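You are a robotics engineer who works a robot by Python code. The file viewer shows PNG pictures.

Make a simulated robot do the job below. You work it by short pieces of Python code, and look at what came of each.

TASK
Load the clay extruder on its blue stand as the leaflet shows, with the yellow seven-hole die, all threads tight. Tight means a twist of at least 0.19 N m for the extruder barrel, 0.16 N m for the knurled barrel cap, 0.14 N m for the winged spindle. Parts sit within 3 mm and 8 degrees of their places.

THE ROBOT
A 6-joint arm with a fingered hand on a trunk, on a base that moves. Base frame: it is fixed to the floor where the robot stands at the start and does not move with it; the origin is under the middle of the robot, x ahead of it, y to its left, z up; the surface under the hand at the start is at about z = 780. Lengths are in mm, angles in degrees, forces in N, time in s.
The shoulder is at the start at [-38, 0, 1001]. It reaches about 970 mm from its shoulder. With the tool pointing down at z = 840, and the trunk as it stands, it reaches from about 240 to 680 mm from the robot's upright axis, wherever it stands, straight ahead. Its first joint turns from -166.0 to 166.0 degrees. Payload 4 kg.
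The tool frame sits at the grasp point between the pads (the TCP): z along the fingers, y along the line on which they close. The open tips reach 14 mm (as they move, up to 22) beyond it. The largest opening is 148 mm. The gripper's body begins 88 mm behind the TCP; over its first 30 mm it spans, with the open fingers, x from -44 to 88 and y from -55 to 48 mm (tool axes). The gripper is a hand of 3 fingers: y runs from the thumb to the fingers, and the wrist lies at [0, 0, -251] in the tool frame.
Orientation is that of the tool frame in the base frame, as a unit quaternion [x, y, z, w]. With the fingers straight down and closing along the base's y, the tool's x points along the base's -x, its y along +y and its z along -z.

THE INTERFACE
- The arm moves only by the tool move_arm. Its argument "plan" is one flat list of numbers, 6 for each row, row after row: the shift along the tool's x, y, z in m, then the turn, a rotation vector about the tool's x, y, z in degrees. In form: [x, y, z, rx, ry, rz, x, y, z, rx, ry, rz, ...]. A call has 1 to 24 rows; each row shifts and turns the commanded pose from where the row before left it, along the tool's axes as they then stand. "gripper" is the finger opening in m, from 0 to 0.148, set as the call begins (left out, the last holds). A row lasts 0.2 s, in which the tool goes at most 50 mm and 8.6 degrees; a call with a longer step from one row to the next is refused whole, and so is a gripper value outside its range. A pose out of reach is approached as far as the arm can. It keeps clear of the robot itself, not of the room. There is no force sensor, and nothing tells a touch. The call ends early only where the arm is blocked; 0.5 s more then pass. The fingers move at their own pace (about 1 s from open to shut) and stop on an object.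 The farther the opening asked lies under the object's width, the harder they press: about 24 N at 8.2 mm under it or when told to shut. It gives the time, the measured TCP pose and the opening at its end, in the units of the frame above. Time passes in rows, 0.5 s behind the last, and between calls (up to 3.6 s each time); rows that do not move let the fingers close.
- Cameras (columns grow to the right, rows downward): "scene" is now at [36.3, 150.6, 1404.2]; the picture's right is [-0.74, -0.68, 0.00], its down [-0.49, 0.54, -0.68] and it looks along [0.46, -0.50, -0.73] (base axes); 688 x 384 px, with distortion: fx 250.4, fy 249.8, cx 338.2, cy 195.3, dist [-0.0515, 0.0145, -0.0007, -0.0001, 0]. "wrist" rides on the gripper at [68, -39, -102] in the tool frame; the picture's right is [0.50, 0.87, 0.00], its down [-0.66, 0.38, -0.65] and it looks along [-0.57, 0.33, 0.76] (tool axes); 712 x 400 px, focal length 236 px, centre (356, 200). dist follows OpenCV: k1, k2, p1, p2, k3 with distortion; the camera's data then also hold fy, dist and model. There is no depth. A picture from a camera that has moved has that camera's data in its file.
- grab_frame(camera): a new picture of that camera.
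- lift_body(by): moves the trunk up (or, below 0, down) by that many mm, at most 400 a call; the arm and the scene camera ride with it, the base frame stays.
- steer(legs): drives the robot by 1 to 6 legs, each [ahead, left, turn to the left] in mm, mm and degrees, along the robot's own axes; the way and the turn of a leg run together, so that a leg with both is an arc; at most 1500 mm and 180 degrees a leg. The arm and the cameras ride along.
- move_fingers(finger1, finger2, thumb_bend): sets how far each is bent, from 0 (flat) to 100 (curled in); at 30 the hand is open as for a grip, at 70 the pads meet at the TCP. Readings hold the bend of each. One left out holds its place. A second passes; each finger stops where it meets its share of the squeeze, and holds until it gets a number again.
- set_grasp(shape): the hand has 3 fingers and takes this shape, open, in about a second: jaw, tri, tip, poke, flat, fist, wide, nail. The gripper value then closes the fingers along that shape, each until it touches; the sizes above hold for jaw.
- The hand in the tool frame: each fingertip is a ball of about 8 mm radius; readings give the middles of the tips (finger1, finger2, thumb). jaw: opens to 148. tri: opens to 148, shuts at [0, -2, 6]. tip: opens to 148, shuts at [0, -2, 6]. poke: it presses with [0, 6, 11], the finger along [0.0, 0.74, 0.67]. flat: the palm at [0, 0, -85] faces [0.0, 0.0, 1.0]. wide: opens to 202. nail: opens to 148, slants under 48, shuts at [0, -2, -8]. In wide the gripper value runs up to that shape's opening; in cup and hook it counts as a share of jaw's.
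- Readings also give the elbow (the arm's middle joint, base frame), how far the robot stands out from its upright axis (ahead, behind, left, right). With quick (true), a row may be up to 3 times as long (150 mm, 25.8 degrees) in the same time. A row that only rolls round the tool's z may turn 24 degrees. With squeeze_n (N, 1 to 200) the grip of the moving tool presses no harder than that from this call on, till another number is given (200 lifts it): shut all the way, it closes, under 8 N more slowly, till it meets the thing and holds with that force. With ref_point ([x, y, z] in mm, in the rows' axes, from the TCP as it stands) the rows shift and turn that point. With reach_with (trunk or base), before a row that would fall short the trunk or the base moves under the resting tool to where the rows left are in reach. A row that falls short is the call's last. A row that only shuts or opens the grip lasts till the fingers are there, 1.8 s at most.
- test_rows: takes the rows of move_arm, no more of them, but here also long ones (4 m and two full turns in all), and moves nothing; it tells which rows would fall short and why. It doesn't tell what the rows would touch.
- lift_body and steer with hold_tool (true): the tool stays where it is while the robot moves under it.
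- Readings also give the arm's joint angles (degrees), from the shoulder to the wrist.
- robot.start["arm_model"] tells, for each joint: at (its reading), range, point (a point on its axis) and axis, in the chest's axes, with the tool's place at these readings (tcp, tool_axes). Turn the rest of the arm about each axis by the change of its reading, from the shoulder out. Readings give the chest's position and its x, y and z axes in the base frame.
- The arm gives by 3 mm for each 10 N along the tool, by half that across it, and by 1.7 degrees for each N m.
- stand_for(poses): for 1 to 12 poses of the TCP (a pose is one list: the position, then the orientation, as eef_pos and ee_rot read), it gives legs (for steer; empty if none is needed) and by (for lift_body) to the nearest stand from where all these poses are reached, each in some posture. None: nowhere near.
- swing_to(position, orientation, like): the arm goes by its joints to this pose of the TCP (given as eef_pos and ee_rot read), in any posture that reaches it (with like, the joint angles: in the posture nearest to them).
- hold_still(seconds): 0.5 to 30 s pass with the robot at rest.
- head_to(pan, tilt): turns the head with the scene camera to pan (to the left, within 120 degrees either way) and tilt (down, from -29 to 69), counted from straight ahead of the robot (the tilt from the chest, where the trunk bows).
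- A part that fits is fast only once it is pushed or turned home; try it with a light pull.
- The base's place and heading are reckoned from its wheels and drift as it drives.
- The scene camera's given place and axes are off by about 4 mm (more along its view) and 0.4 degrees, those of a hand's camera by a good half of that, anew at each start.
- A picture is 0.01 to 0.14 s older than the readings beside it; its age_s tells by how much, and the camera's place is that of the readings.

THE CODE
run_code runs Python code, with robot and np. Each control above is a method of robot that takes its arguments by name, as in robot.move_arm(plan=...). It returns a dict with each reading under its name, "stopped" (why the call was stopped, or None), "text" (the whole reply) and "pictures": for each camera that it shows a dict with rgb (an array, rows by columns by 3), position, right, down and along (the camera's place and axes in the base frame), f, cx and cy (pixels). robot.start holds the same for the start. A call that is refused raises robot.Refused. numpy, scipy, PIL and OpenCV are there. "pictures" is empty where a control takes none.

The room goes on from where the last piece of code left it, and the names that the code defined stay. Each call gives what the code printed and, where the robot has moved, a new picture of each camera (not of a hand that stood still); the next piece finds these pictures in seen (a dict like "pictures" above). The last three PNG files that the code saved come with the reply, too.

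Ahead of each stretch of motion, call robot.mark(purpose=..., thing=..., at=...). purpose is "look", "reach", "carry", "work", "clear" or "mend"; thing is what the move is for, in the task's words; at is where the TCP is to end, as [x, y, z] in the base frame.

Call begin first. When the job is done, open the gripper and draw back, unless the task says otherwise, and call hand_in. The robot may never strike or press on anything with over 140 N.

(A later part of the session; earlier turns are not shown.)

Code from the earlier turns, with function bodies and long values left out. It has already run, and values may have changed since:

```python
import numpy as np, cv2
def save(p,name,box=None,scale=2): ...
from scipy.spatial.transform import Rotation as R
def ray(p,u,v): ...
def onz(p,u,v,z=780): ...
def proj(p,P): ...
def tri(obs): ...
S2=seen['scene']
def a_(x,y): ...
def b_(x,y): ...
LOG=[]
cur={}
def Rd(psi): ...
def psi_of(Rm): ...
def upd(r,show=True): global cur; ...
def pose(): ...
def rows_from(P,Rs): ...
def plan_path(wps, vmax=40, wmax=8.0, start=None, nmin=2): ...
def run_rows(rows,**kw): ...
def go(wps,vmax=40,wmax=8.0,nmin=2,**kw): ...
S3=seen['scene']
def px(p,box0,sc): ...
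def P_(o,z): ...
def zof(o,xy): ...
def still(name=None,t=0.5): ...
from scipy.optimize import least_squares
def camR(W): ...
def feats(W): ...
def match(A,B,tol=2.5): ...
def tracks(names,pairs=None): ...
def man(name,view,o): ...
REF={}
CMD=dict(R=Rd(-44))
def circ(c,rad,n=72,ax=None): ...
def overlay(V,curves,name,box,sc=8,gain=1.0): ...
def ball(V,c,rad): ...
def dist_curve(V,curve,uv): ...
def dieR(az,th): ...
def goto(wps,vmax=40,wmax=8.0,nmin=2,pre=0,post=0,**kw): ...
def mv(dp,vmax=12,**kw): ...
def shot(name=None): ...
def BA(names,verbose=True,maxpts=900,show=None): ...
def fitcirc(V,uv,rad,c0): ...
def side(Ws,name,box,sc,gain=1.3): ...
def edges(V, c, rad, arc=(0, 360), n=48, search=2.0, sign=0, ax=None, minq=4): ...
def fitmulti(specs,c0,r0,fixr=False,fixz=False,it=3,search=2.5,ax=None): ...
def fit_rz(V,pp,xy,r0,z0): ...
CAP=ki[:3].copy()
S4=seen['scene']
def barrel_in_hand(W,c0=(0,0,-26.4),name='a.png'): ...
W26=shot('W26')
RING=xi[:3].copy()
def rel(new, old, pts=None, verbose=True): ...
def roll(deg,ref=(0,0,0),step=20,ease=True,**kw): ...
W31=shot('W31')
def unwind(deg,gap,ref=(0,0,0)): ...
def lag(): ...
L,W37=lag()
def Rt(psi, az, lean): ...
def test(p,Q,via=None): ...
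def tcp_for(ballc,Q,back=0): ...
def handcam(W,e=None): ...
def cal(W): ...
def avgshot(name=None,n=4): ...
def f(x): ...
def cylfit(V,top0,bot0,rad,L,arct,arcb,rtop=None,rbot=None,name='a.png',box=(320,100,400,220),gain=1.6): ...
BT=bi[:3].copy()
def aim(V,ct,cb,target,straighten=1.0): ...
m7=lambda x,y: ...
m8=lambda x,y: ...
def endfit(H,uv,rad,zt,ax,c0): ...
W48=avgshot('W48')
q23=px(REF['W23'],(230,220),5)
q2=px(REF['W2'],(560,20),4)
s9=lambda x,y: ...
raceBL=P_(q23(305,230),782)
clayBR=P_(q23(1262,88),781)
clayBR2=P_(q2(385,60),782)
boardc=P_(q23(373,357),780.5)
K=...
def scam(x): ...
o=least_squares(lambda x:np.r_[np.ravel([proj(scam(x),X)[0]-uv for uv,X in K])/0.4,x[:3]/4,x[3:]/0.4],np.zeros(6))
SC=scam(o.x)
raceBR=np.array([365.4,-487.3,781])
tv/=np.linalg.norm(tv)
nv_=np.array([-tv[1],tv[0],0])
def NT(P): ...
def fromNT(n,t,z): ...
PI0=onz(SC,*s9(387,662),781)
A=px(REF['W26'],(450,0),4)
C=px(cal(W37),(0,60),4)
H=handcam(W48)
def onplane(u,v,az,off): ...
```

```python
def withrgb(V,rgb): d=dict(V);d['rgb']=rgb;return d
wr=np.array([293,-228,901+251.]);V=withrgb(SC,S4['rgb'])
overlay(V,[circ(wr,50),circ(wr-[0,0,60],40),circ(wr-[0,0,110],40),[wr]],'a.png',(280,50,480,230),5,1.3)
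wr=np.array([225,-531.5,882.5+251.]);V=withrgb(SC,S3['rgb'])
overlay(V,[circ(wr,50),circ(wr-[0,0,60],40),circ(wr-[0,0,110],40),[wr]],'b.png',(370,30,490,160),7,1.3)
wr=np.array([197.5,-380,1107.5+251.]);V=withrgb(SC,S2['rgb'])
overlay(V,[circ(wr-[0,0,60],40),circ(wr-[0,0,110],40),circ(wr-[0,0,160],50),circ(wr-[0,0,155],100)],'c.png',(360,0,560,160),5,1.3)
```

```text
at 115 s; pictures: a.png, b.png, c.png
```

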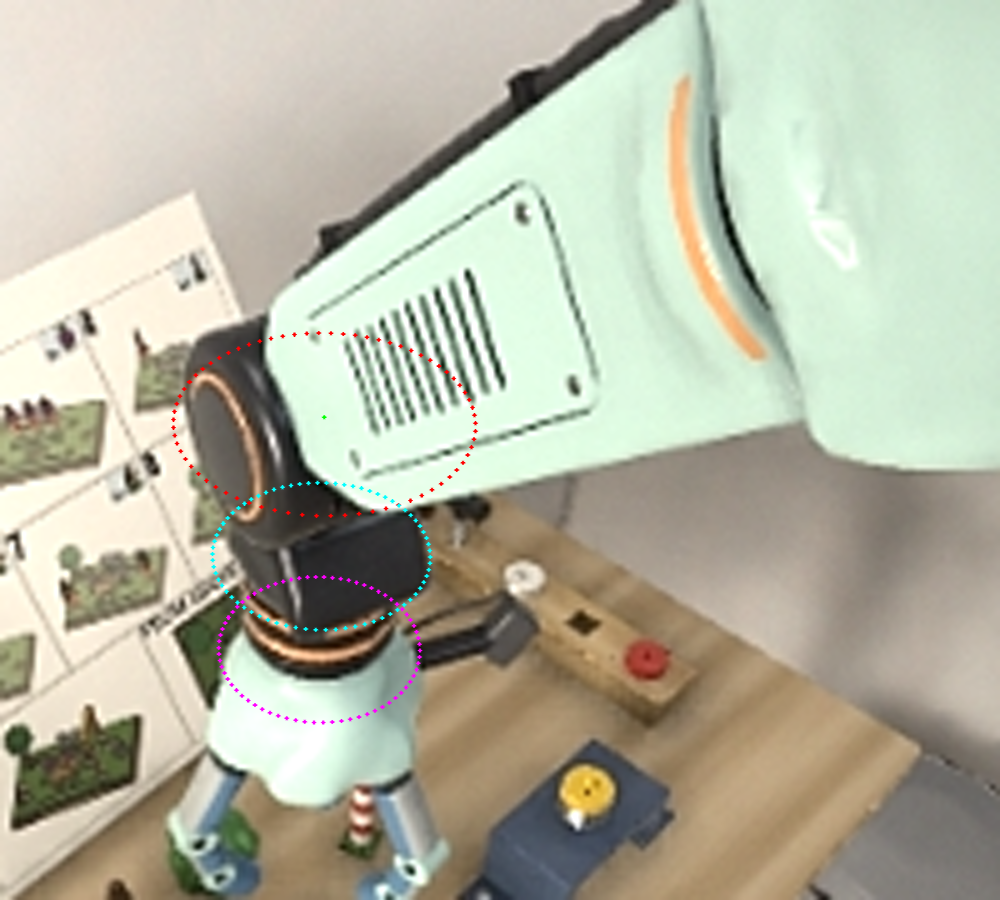

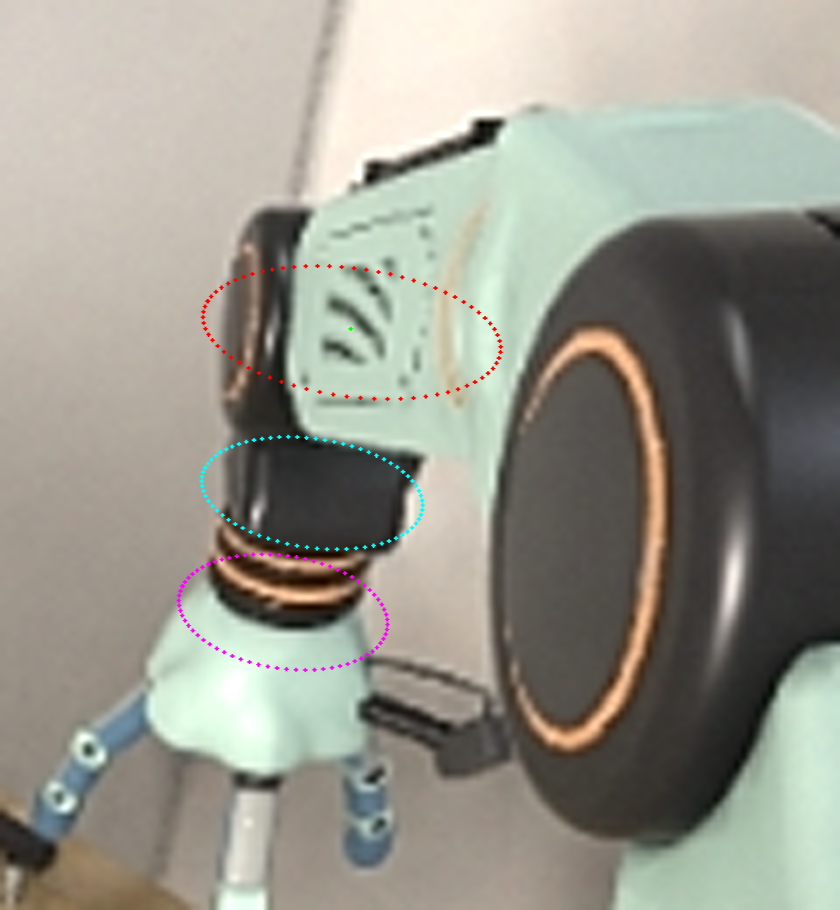

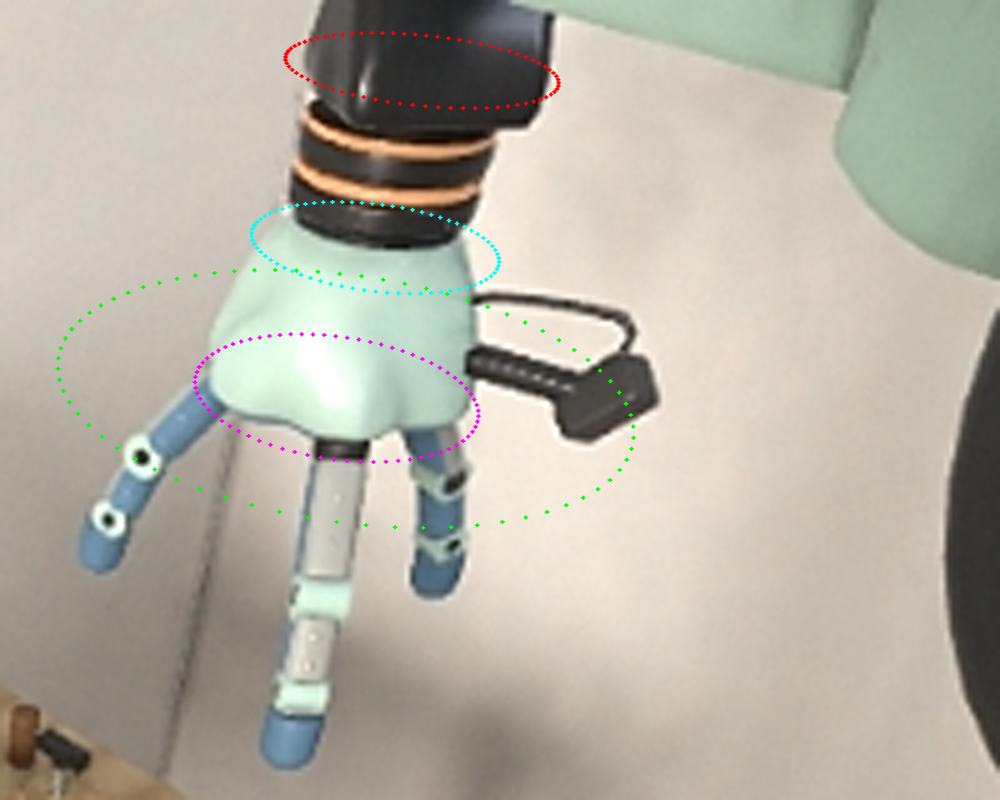

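```python
CMD['P']=cal(W48)['P'].copy()
robot.mark(purpose="clear",thing="extruder barrel",at=[215,-300,1050])
r=goto([([183,-352,975],None),([225,-280,1060],Rd(-100))],vmax=35)
robot.mark(purpose="reach",thing="brass piston",at=[317,-261,1060])
r=upd(robot.steer(legs=[[53,78,0]]));print(r['text'])
```

```text
t 116.6 pos [223.1, -279.1, 1062.3] psi -99.82 zax [-0.0013, 0.0015, -1.0] gap 32.4 j [8.1, -8.8, 0.0, 104.0, 1.7, 73.8, -42.5] stop None # 0
   tips [[21.2, 13.3, 5.3], [-20.5, 11.9, 6.3], [0.0, -23.9, 6.5]] bend [61.0, 61.0, 61.0]
   cmd [ 225. -280. 1060.]
t 118.2 pos [316.1, -258.5, 1062.1] psi -99.82 zax [0.0005, 0.0056, -1.0] gap 32.4 j [8.2, -8.8, 0.0, 103.8, 1.9, 74.0, -42.7] stop None # 0
   tips [[21.2, 13.3, 5.3], [-20.5, 11.9, 6.3], [0.0, -23.9, 6.5]] bend [61.0, 61.0, 61.0]
time: 118.2
eef_pos: [316.1, -258.5, 1062.1]
ee_rot: [0.765, 0.644, 0.002, -0.002]
finger_gap: 32.4
shape: jaw
bend: [61.0, 61.0, 61.0]
fingertips: [[21.2, 13.3, 5.3], [-20.5, 11.9, 6.3], [0.0, -23.9, 6.5]]
joint angles: [8.2, -8.8, 0.0, 103.8, 1.9, 74.0, -42.7]
elbow: [104.0, 10.7, 1374.2]
trunk travel left (down, up): [-150.0, 167.0]
robot x, y, heading: [92.2, 22.4, -43.8]
stands out: [418.0, 316.0, 356.0, 260.0]
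chest position: [42.7, 67.5, 1007.1]
chest axes: [[0.7065, -0.68, -0.1963], [0.6934, 0.7206, -0.0004], [0.1417, -0.1358, 0.9805]]
head pan, tilt: [-22.0, 50.1]
at 118 s; pictures: scene, wrist
```

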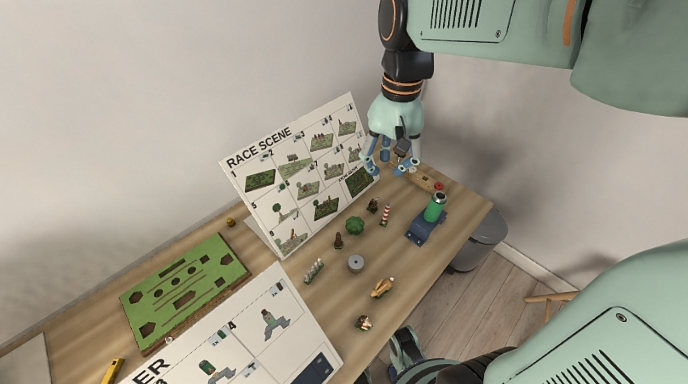

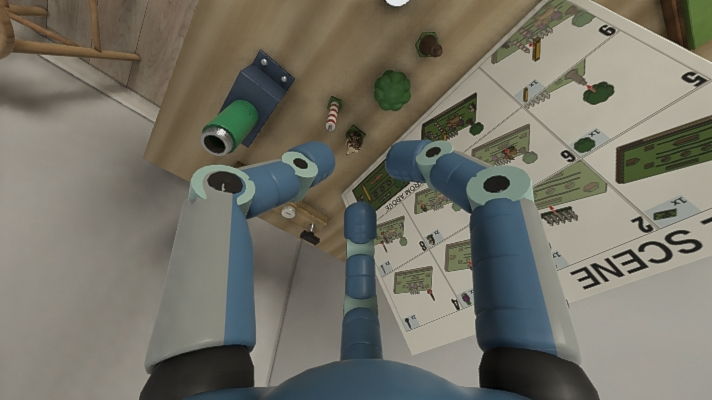

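```python
W49=avgshot('W49');V=cal(W49);CMD['P']=V['P'].copy();CMD['R']=Rd(-99.8)
S6=seen['scene']
xs=np.array([-0.546,-0.932,3.499,0.1,0.021,-0.353])
def scal(S):
    Q=R.from_rotvec(xs[3:],degrees=True);d=dict(S);d['position']=S['position']+xs[:3]
    for k in('right','down','along'): d[k]=Q.apply(S[k])
    return d
fitmulti([(V,(0,360),1)],BT,11.27,fixz=True,fixr=True,search=3.5)
raceTL=fromNT(662,-90,1043);raceTR=fromNT(662,330,1043)
overlay(V,[circ(BT,11.27,24),np.linspace(raceBL,raceBR,40),np.linspace(raceTL,raceTR,40),np.linspace(raceTR,raceBR,30),np.linspace(raceTL,raceBL,30),circ(CAP,20,24)],'a.png',(180,0,712,400),2.5,1.2)
V6=scal(S6)
overlay(V6,[np.linspace(raceTL,raceBL,30),circ(PI0,10.5,16),circ(CAP,20,24),circ(BT,15,20),[fromNT(385,-140,1043)]],'b.png',(190,140,460,300),5,1.2)
S6a=np.mean([robot.grab_frame(camera='scene')['pictures']['scene']['rgb'].astype(float) for _ in range(4)],0).astype(np.uint8)
save(S6a,'c.png',(215,205,250,240),24)
```

```text
fit [ 182.85 -356.6   921.3    11.27] n [48] rms 0.19
at 118 s; pictures: a.png, b.png, c.png
```

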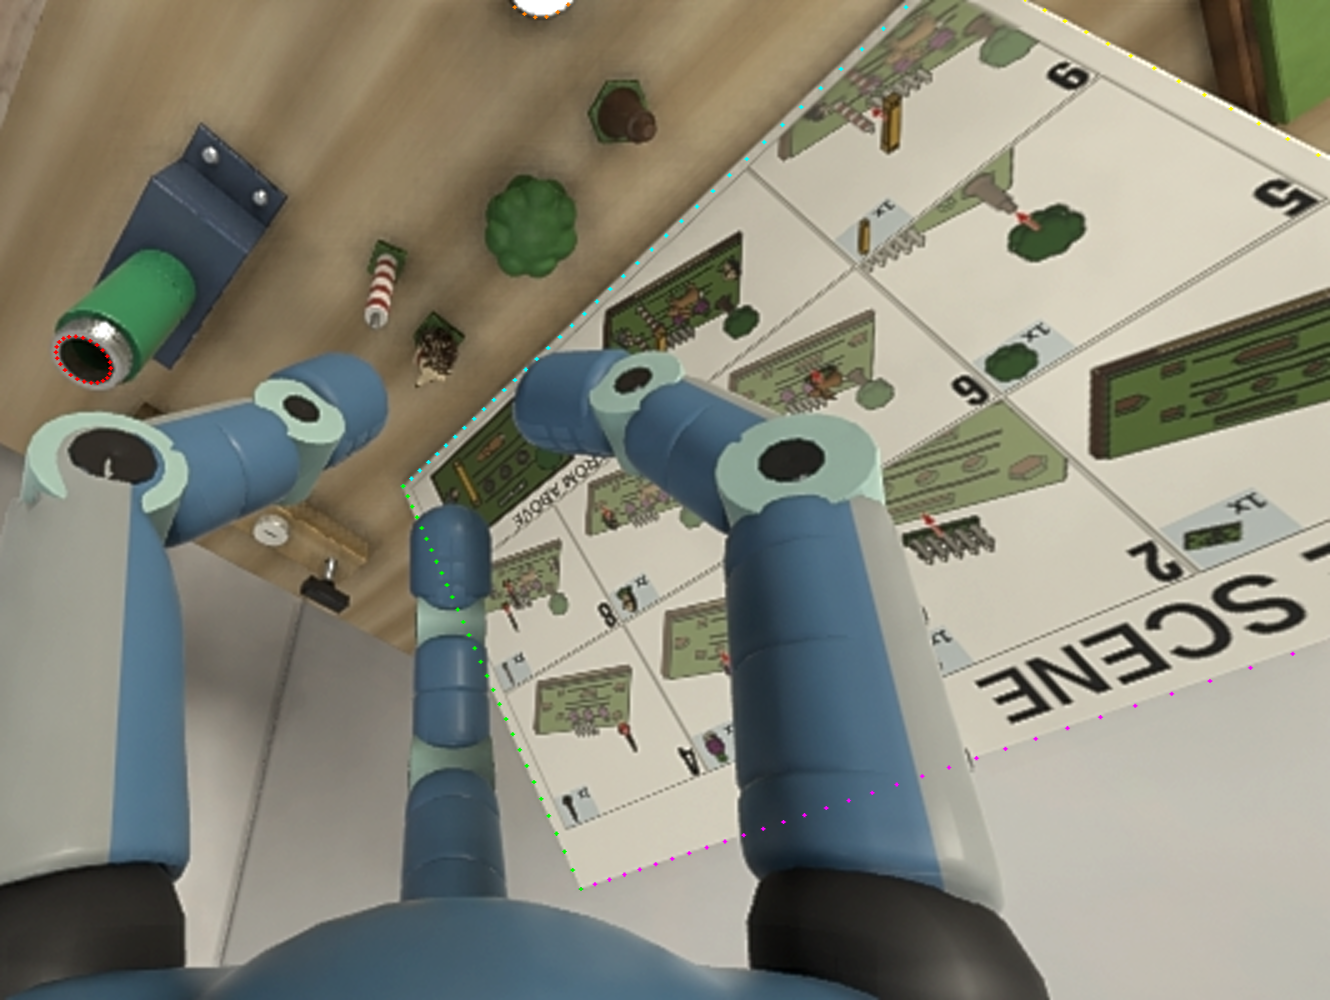

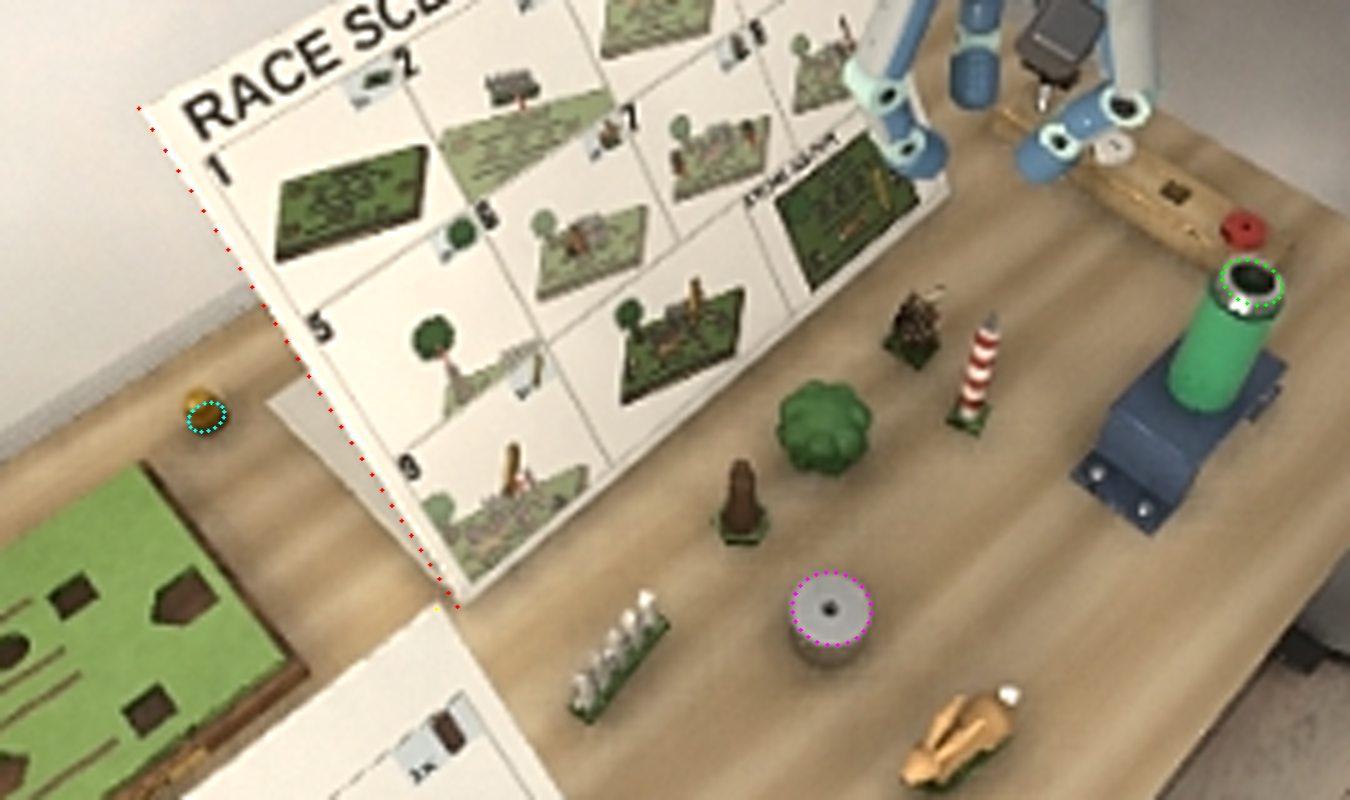

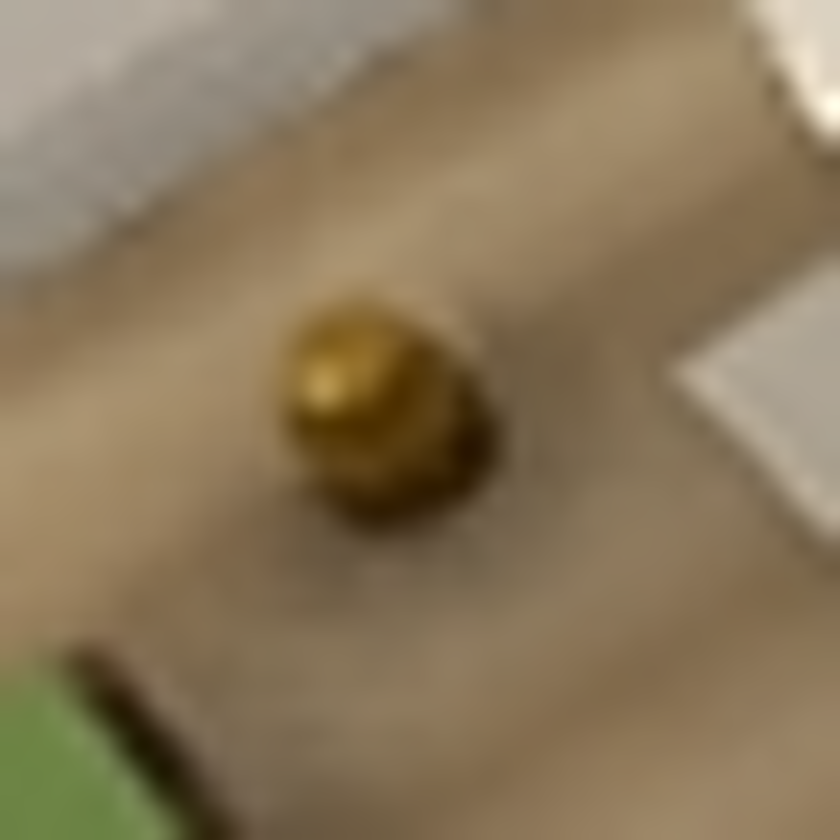

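```python
azt=np.degrees(np.arctan2(tv[1],tv[0]));QP=Rt(-110,azt,6)
wp=[(fromNT(490,-60,1078),Rd(-106)),(fromNT(590,-182,1040),Rt(-110,azt,3)),(fromNT(680,-172,955),QP),(fromNT(712,-133,868),QP)]
test(fromNT(716,-123,803),QP,wp)
robot.mark(purpose="reach",thing="brass piston",at=[float(v) for v in fromNT(716,-123,803)])
r=goto(wp,vmax=32)
W50=avgshot('W50');print(r['text'])
save(np.clip(W50['rgb']*1.5,0,255).astype(np.uint8),'a.png',(320,90,400,170),12)
```

```text
every row is in reach
fingertips at the last pose, as now bent (base frame): [[731.0, -116.0, 797.0], [717.0, -155.0, 801.0], [690.0, -123.0, 799.0]]
t 122.6 pos [713.3, -120.4, 869.4] psi -109.99 zax [-0.0366, -0.0939, -0.9949] gap 32.4 j [-33.1, 46.4, 0.0, 50.3, -12.2, 75.1, 11.9] stop None # 0
   tips [[21.2, 13.3, 5.3], [-20.5, 11.9, 6.3], [0.0, -23.9, 6.5]] bend [61.0, 61.0, 61.0]
   cmd [ 713.91 -122.31  868.  ]
time: 122.6
eef_pos: [713.3, -120.4, 869.4]
ee_rot: [0.818, 0.573, -0.042, 0.028]
finger_gap: 32.4
shape: jaw
bend: [61.0, 61.0, 61.0]
fingertips: [[21.2, 13.3, 5.3], [-20.5, 11.9, 6.3], [0.0, -23.9, 6.5]]
joint angles: [-33.1, 46.4, 0.0, 50.3, -12.2, 75.1, 11.9]
elbow: [386.0, -36.6, 1182.0]
joints allow a turn about the tool's z of: [160.0, -180.0]
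trunk travel left (down, up): [-150.0, 167.0]
robot x, y, heading: [92.5, 22.5, -43.8]
stands out: [603.0, 316.0, 411.0, 260.0]
chest position: [42.7, 67.4, 1007.0]
chest axes: [[0.7066, -0.6799, -0.1961], [0.6934, 0.7206, 0.0], [0.1413, -0.136, 0.9806]]
head pan, tilt: [-22.0, 50.0]
at 123 s; pictures: scene, wrist, a.png
```

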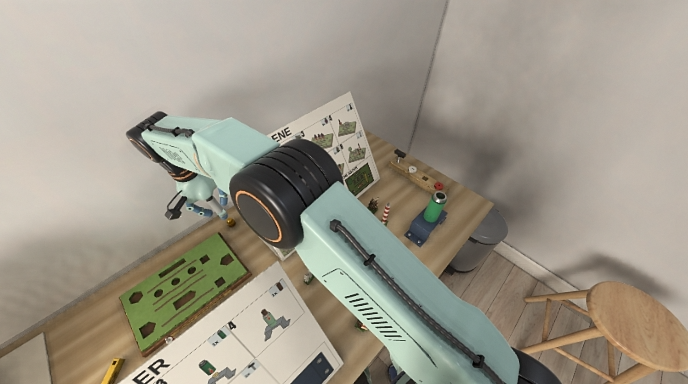

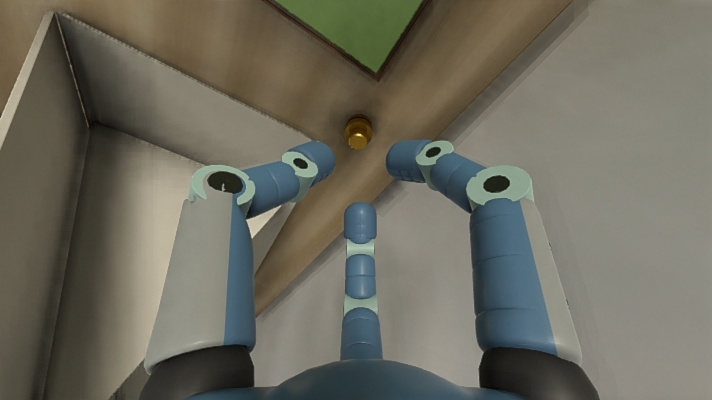

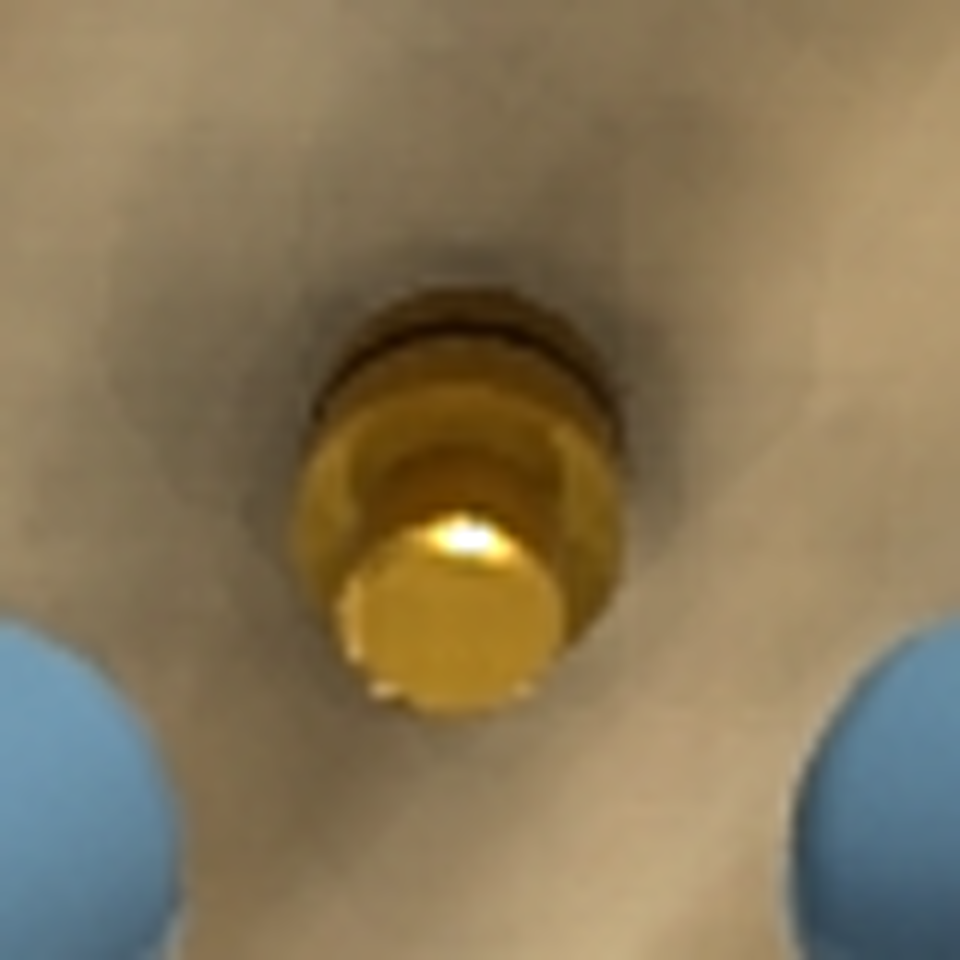

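```python
V=cal(W50);m_=px(V,(320,90),12)
U=lambda L:np.array([m_(*p)[1:] for p in L])
base=U([(345,350),(400,302),(470,285),(540,302),(595,350)])
sh=U([(292,530),(305,470),(360,415),(460,382),(545,405),(610,470),(628,535),(610,605),(570,652),(318,610)])
kb=U([(365,500),(400,462),(460,447),(520,462),(556,500)])
kt=U([(337,620),(360,680),(400,708),(450,718),(510,705),(550,670),(568,610)])
def f(x):
    C=lambda z,r:circ([x[0],x[1],z],r,180)
    return np.r_[dist_curve(V,C(781,x[2]),base),dist_curve(V,C(x[3],x[2]),sh),dist_curve(V,C(x[3],x[4]),kb),dist_curve(V,C(x[5],x[4]),kt)]
o=least_squares(f,[715,-134,10.5,795,7,808]);print(o.x,o.fun.round(1),NT(np.r_[o.x[:2],0]))
PI=o.x.copy();C=lambda z,r:circ([PI[0],PI[1],z],r,48)
overlay(V,[C(781,PI[2]),C(PI[3],PI[2]),C(PI[3],PI[4]),C(PI[5],PI[4])],'a.png',(335,105,385,160),16,1.5)
print('foot corner',NT(onz(V,306,137,782)),'panel BL',NT(onz(V,54,11,781)),'wall',NT(onz(V,592,5,780)),NT(onz(V,256,322,780)))
```

```text
[ 710.437 -132.133   10.988  794.249    7.022  804.156] [ 0.5  0.  -0.3 -0.2  0.2 -0.1 -0.2  0.1 -0.3 -0.2 -0.   0.   0.1  0.
  0.1  0.3  0.2  0.3  0.1  0.1 -0.4 -0.3 -0.1  0.1  0.2  0.1 -0.4] [ 712.1 -122.6    0. ]
foot corner [678.5 -90.6 782. ] panel BL [508.1 -88.9 781. ] wall [ 786.9 -256.6  780. ] [766.1 472.6 780. ]
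at 123 s; pictures: a.png
```

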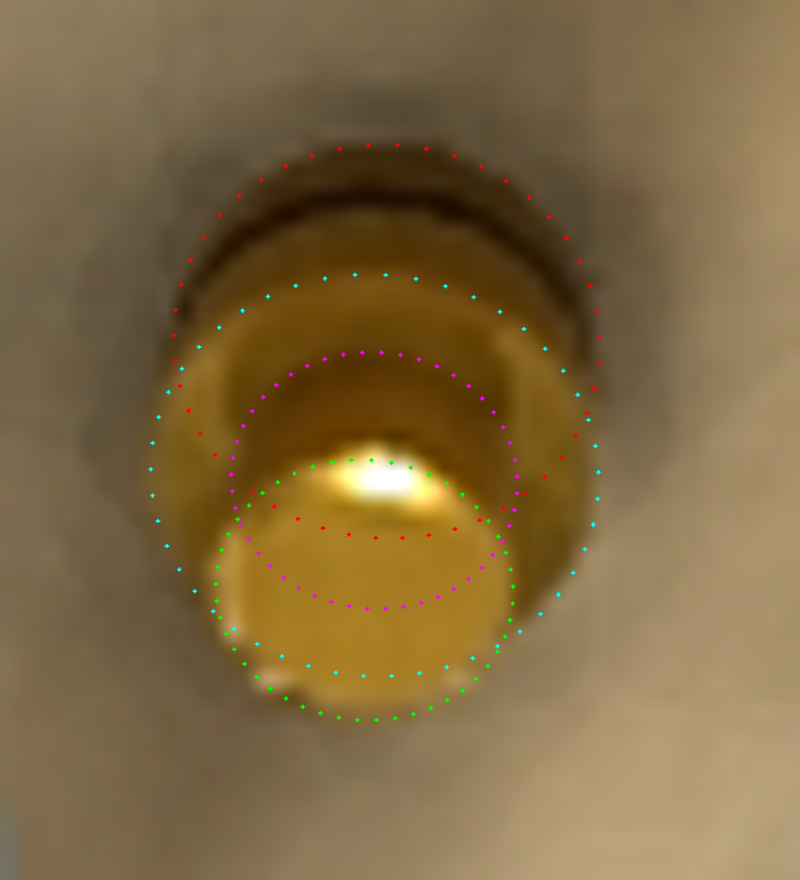

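```python
QP=Rt(-110,azt,4.2);CMD['P']=V['P'].copy()
g=tcp_for([PI[0],PI[1],PI[3]+7.8],QP)
robot.mark(purpose="reach",thing="brass piston",at=[float(v) for v in g])
r=goto([(g+[0,0,30]-5*tv,Rt(-110,azt,5)),(g+[0,0,2],QP)],vmax=12,wmax=1)
W51=avgshot('W51');V=cal(W51);print(V['P'])
tips=[V['P']+V['Q'].apply(t) for t in cur['fingertips']]
overlay(V,[C(781,PI[2]),C(PI[3],PI[2]),C(PI[3],PI[4]),C(PI[5],PI[4])],'a.png',(320,130,400,210),12,1.7)
save(np.clip(W51['rgb']*1.7,0,255).astype(np.uint8),'b.png',(320,130,400,210),12)
```

```text
t 124.1 pos [712.5, -132.5, 810.9] psi -110.05 zax [-0.0246, -0.066, -0.9975] gap 32.4 j [-30.9, 49.0, 0.0, 54.5, -10.6, 67.5, 10.6] stop None # 0
   tips [[21.2, 13.3, 5.3], [-20.5, 11.9, 6.3], [0.0, -23.9, 6.5]] bend [61.0, 61.0, 61.0]
   cmd [ 711.15 -131.63  809.71]
[ 711.753 -132.929  810.846]
at 124 s; pictures: scene, wrist, a.png, b.png
```

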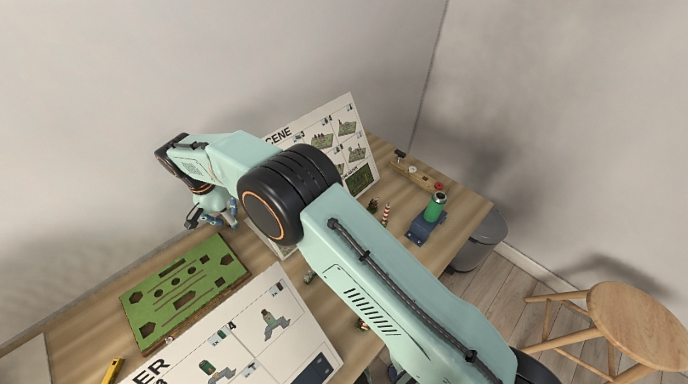

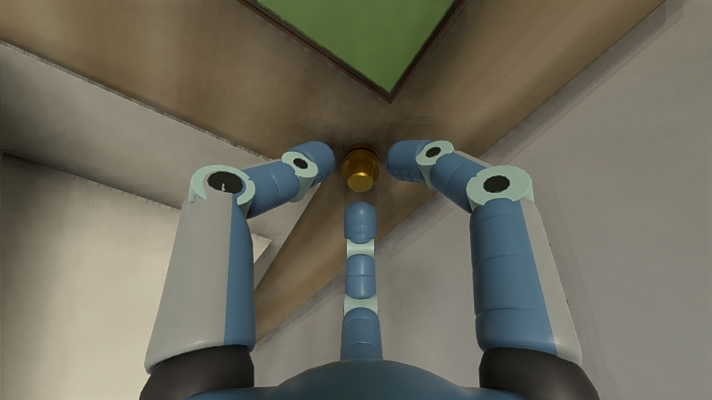

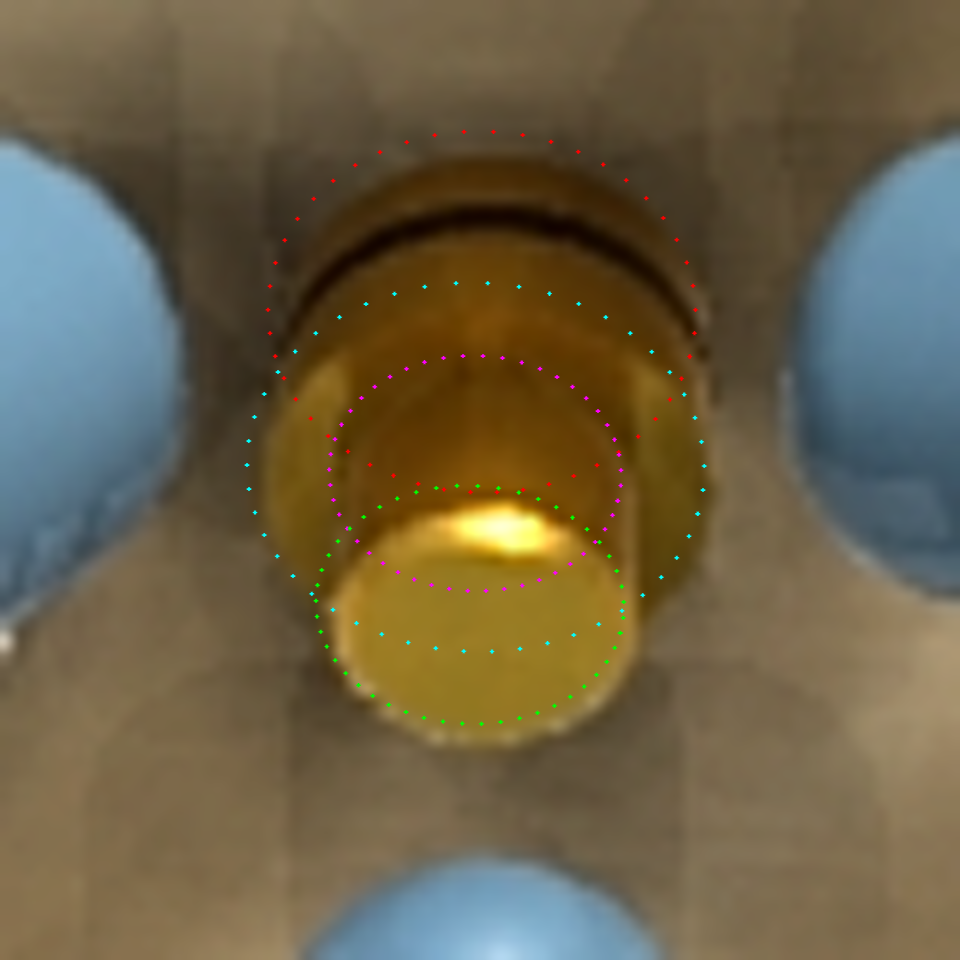

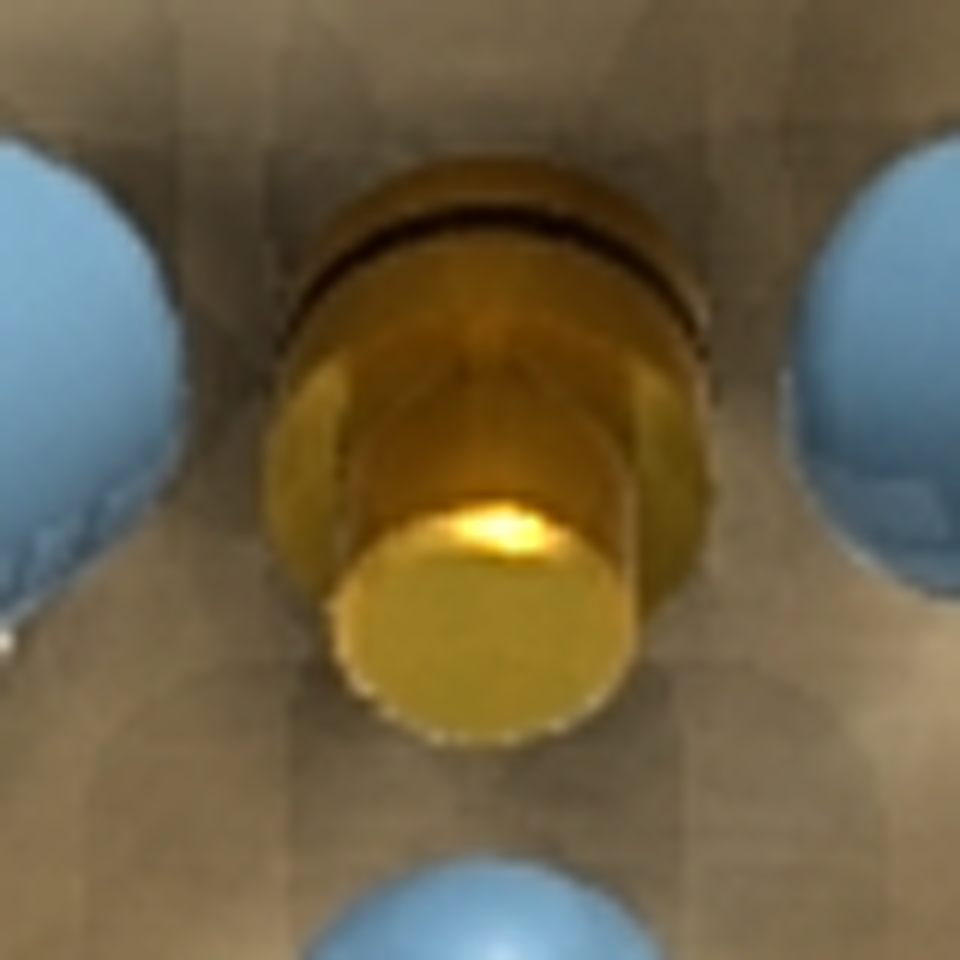

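```python
V50=cal(W50);V51=cal(W51);m_=px(V51,(320,130),12)
base2=U([(310,265),(370,195),(440,160),(495,153),(560,165),(620,200),(675,260)])
sh2=U([(265,490),(282,415),(330,360),(660,372),(700,430),(712,490),(695,570),(650,620),(285,570),(325,615)])
kt2=U([(332,630),(360,700),(420,738),(485,748),(550,735),(610,695),(638,625)])
def shifted(V,d): W=dict(V);W['position']=V['position']+d;return W
def f(x):
    Va=shifted(V50,x[6:9]);Vb=shifted(V51,x[9:12]);C=lambda z,r:circ([x[0],x[1],z],r,180)
    return np.r_[np.r_[dist_curve(Va,C(781,x[2]),base),dist_curve(Va,C(x[3],x[2]),sh),dist_curve(Va,C(x[3],x[4]),kb),dist_curve(Va,C(x[5],x[4]),kt),
      dist_curve(Vb,C(781,x[2]),base2),dist_curve(Vb,C(x[3],x[2]),sh2),dist_curve(Vb,C(x[5],x[4]),kt2)]/0.3,x[6:]/0.7]
o=least_squares(f,np.r_[PI,np.zeros(6)]);print(o.x.round(2),(o.fun*.3).round(1))
PI=o.x[:6].copy();P51=V51['P']+o.x[9:12]
print('knob top in tool',V51['Q'].inv().apply(np.r_[PI[:2],PI[5]]-P51),'shoulder',V51['Q'].inv().apply(np.r_[PI[:2],PI[3]]-P51))
```

```text
[ 710.89 -132.78   10.92  794.26    7.01  804.25    0.45   -0.67    0.04
   -0.45    0.67    0.01] [ 0.4  0.  -0.3 -0.2  0.2 -0.1 -0.3  0.1 -0.3 -0.2 -0.1 -0.   0.  -0.1
  0.   0.3  0.2  0.3  0.1  0.1 -0.4 -0.3 -0.1  0.1  0.2  0.1 -0.4  0.8
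  0.2 -0.3 -0.5 -0.2  0.4  0.6  0.2 -0.1 -0.1 -0.2 -0.   0.2 -0.1 -0.
 -0.1 -0.   0.1 -0.1 -0.2 -0.   0.1  0.2 -0.2  0.2 -0.3  0.  -0.2  0.3
  0. ]
knob top in tool [-0.169 -0.209  6.636] shoulder [ 0.537 -0.22  16.601]
at 124 s; pictures: none, as the robot has not moved
```

```python
r=mv(V51['Q'].apply([0,0,2.7]),vmax=3)
r=run_rows([[0]*6],gripper=0.0,squeeze_n=7)
W52=avgshot('W52');print(cal(W52)['P'])
side([W51,W52],'a.png',(325,135,395,215),10,1.7)
```

```text
t 124.9 pos [711.0, -132.1, 808.9] psi -110.04 zax [-0.0218, -0.0665, -0.9976] gap 32.4 j [-30.9, 49.2, 0.0, 54.7, -10.6, 67.1, 10.7] stop None # 0
   tips [[21.2, 13.3, 5.3], [-20.5, 11.9, 6.3], [0.0, -23.9, 6.5]] bend [61.0, 61.0, 61.0]
   cmd [ 711.09 -131.81  807.02]
t 126.6 pos [711.1, -131.8, 809.4] psi -110.04 zax [-0.0218, -0.0665, -0.9976] gap 10.9 j [-30.9, 49.1, 0.0, 54.7, -10.6, 67.0, 10.7] stop None # 0
   tips [[12.1, 5.9, 5.2], [-10.8, 6.8, 5.9], [-0.5, -12.1, 5.4]] bend [67.0, 68.0, 67.0]
[ 711.338 -132.5    809.331]
at 127 s; pictures: scene, wrist, a.png
```

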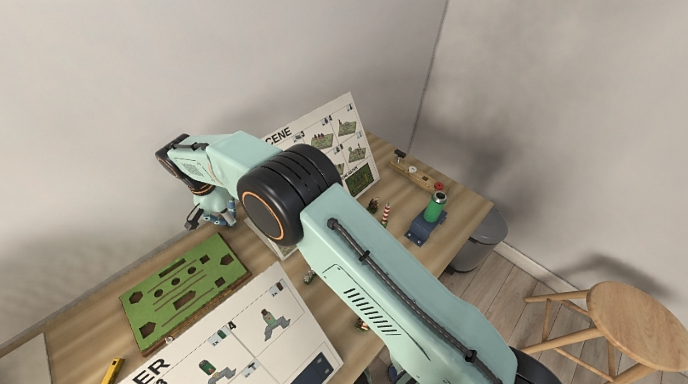

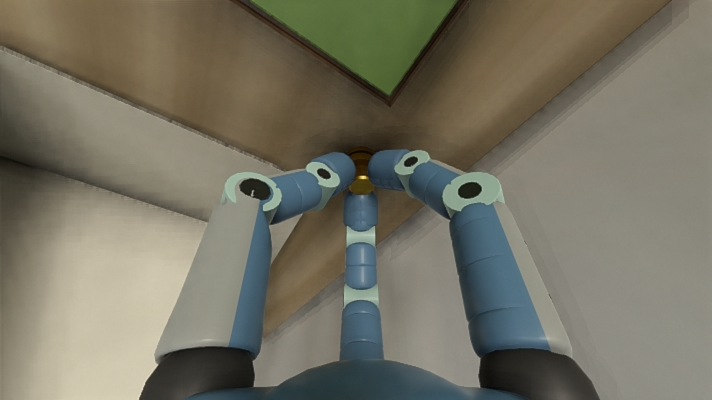

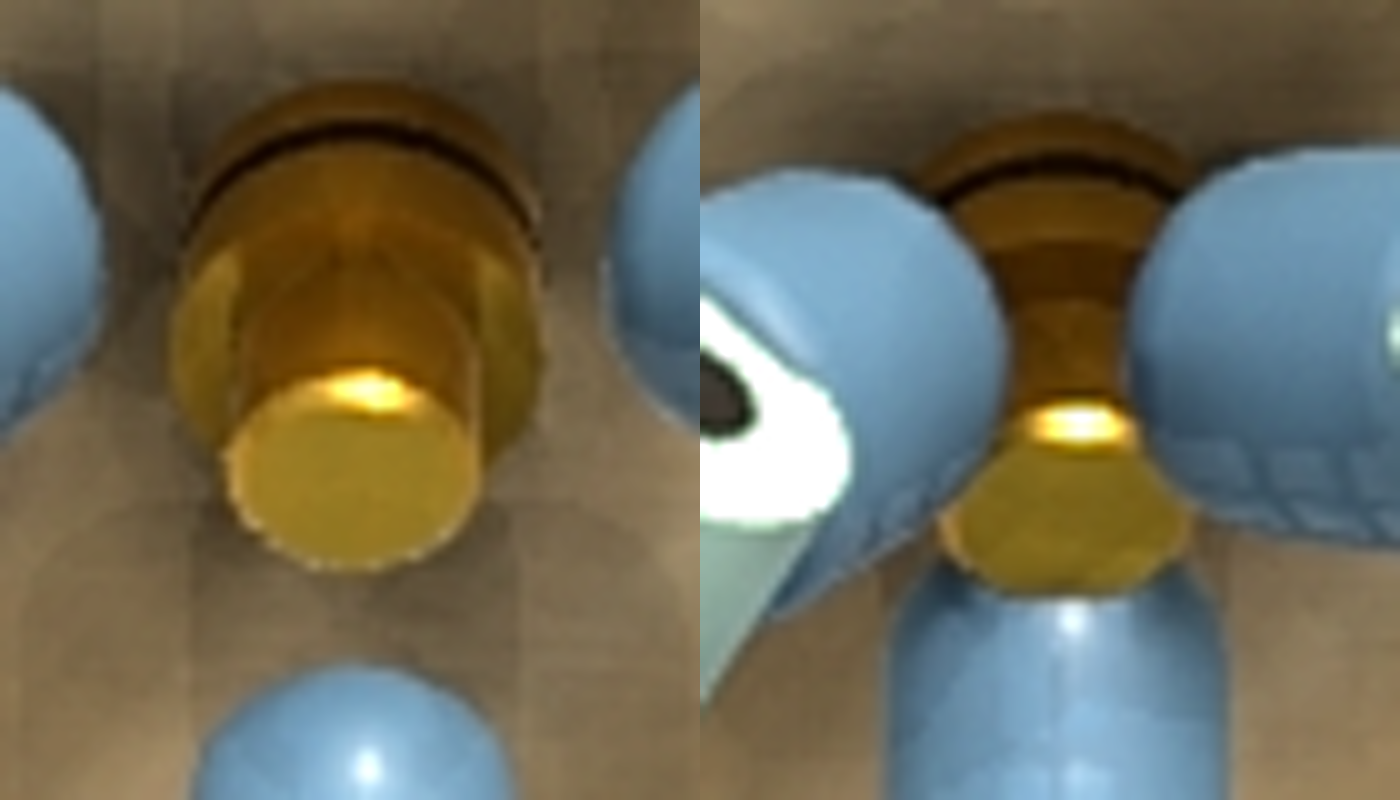

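```python
robot.mark(purpose="carry",thing="brass piston",at=[182.5,-356.5,965])
r=mv([0,0,10]-1.0*tv,vmax=4)
W53=shot('W53');W53b=still('W53b',0.5)
side([W52,W53,W53b],'a.png',(335,140,390,205),10,1.7)
```

```text
t 127.7 pos [711.0, -131.7, 818.1] psi -110.04 zax [-0.0218, -0.0665, -0.9976] gap 10.9 j [-31.1, 48.3, 0.0, 54.7, -10.6, 67.9, 10.7] stop None # 0
   tips [[12.1, 5.9, 5.2], [-10.8, 6.8, 5.9], [-0.5, -12.1, 5.4]] bend [67.0, 68.0, 67.0]
   cmd [ 711.44 -130.87  817.02]
t 128.2 pos [711.0, -131.7, 817.9] psi -110.04 zax [-0.0218, -0.0665, -0.9976] gap 10.9 j [-31.1, 48.3, 0.0, 54.6, -10.6, 68.0, 10.7] stop None # 0
   tips [[12.1, 5.9, 5.2], [-10.8, 6.8, 5.9], [-0.5, -12.1, 5.4]] bend [67.0, 68.0, 67.0]
   cam [699.5 -46.8 914.6] [ 0.984  0.173 -0.032] [ 0.098 -0.692 -0.715]
at 128 s; pictures: scene, wrist, a.png
```

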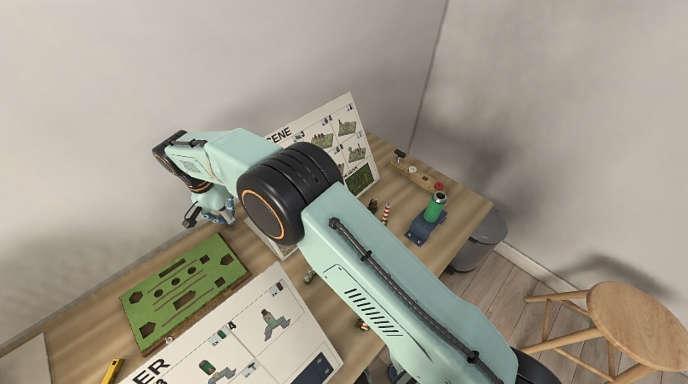

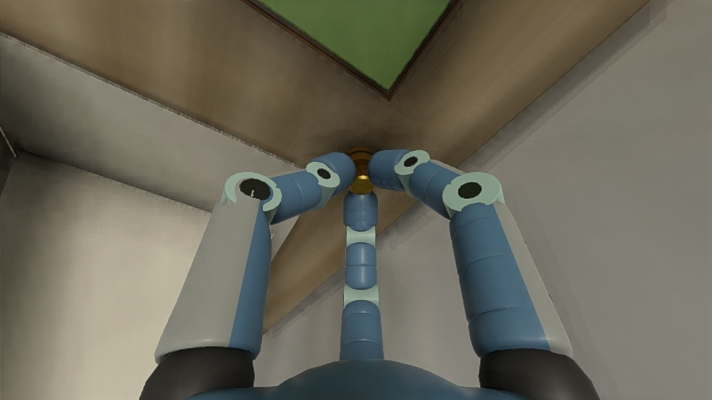

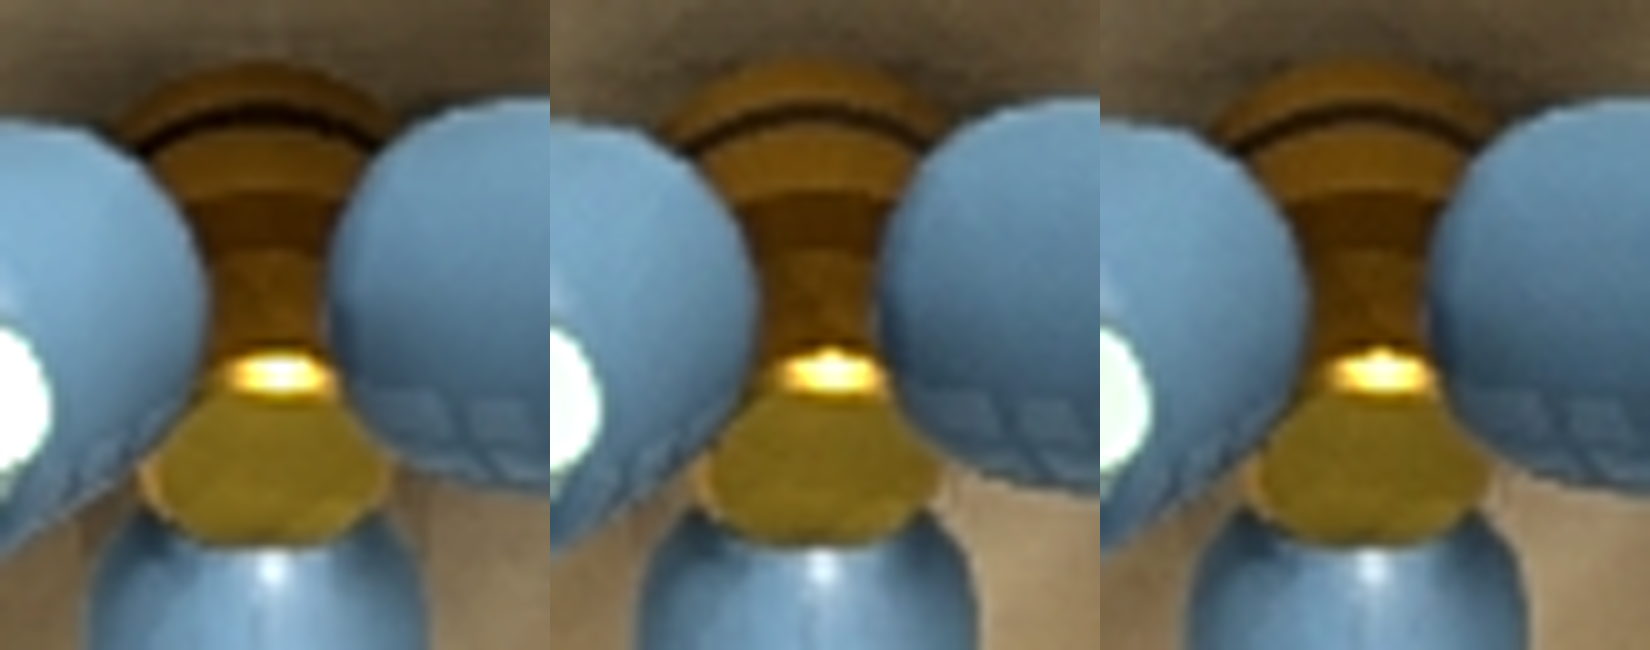

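```python
Z=lambda a:R.from_euler('z',a,degrees=True)
wp=[(fromNT(708,-138,872),QP),(fromNT(680,-175,955),QP),(fromNT(590,-182,1030),QP),(fromNT(490,-60,1055),Z(5)*QP),(fromNT(385,130,1030),Z(32)*QP),([182.5,-356.6,968],Z(55)*QP)]
r=goto(wp,vmax=40)
W54=avgshot('W54');V=cal(W54);print(V['P'])
side([W53,W54],'a.png',(325,105,395,205),10,1.5)
```

```text
t 132.9 pos [182.7, -357.9, 968.1] psi -55.17 zax [0.0419, -0.0535, -0.9977] gap 11.2 j [34.6, -1.4, 0.0, 113.2, 9.8, 55.8, -117.9] stop None # 0
   tips [[11.5, 7.9, 4.8], [-11.4, 5.9, 6.0], [-0.5, -12.1, 5.4]] bend [68.0, 68.0, 67.0]
   cmd [ 182.5 -356.6  968. ]
[ 182.846 -357.156  968.412]
at 133 s; pictures: scene, wrist, a.png
```

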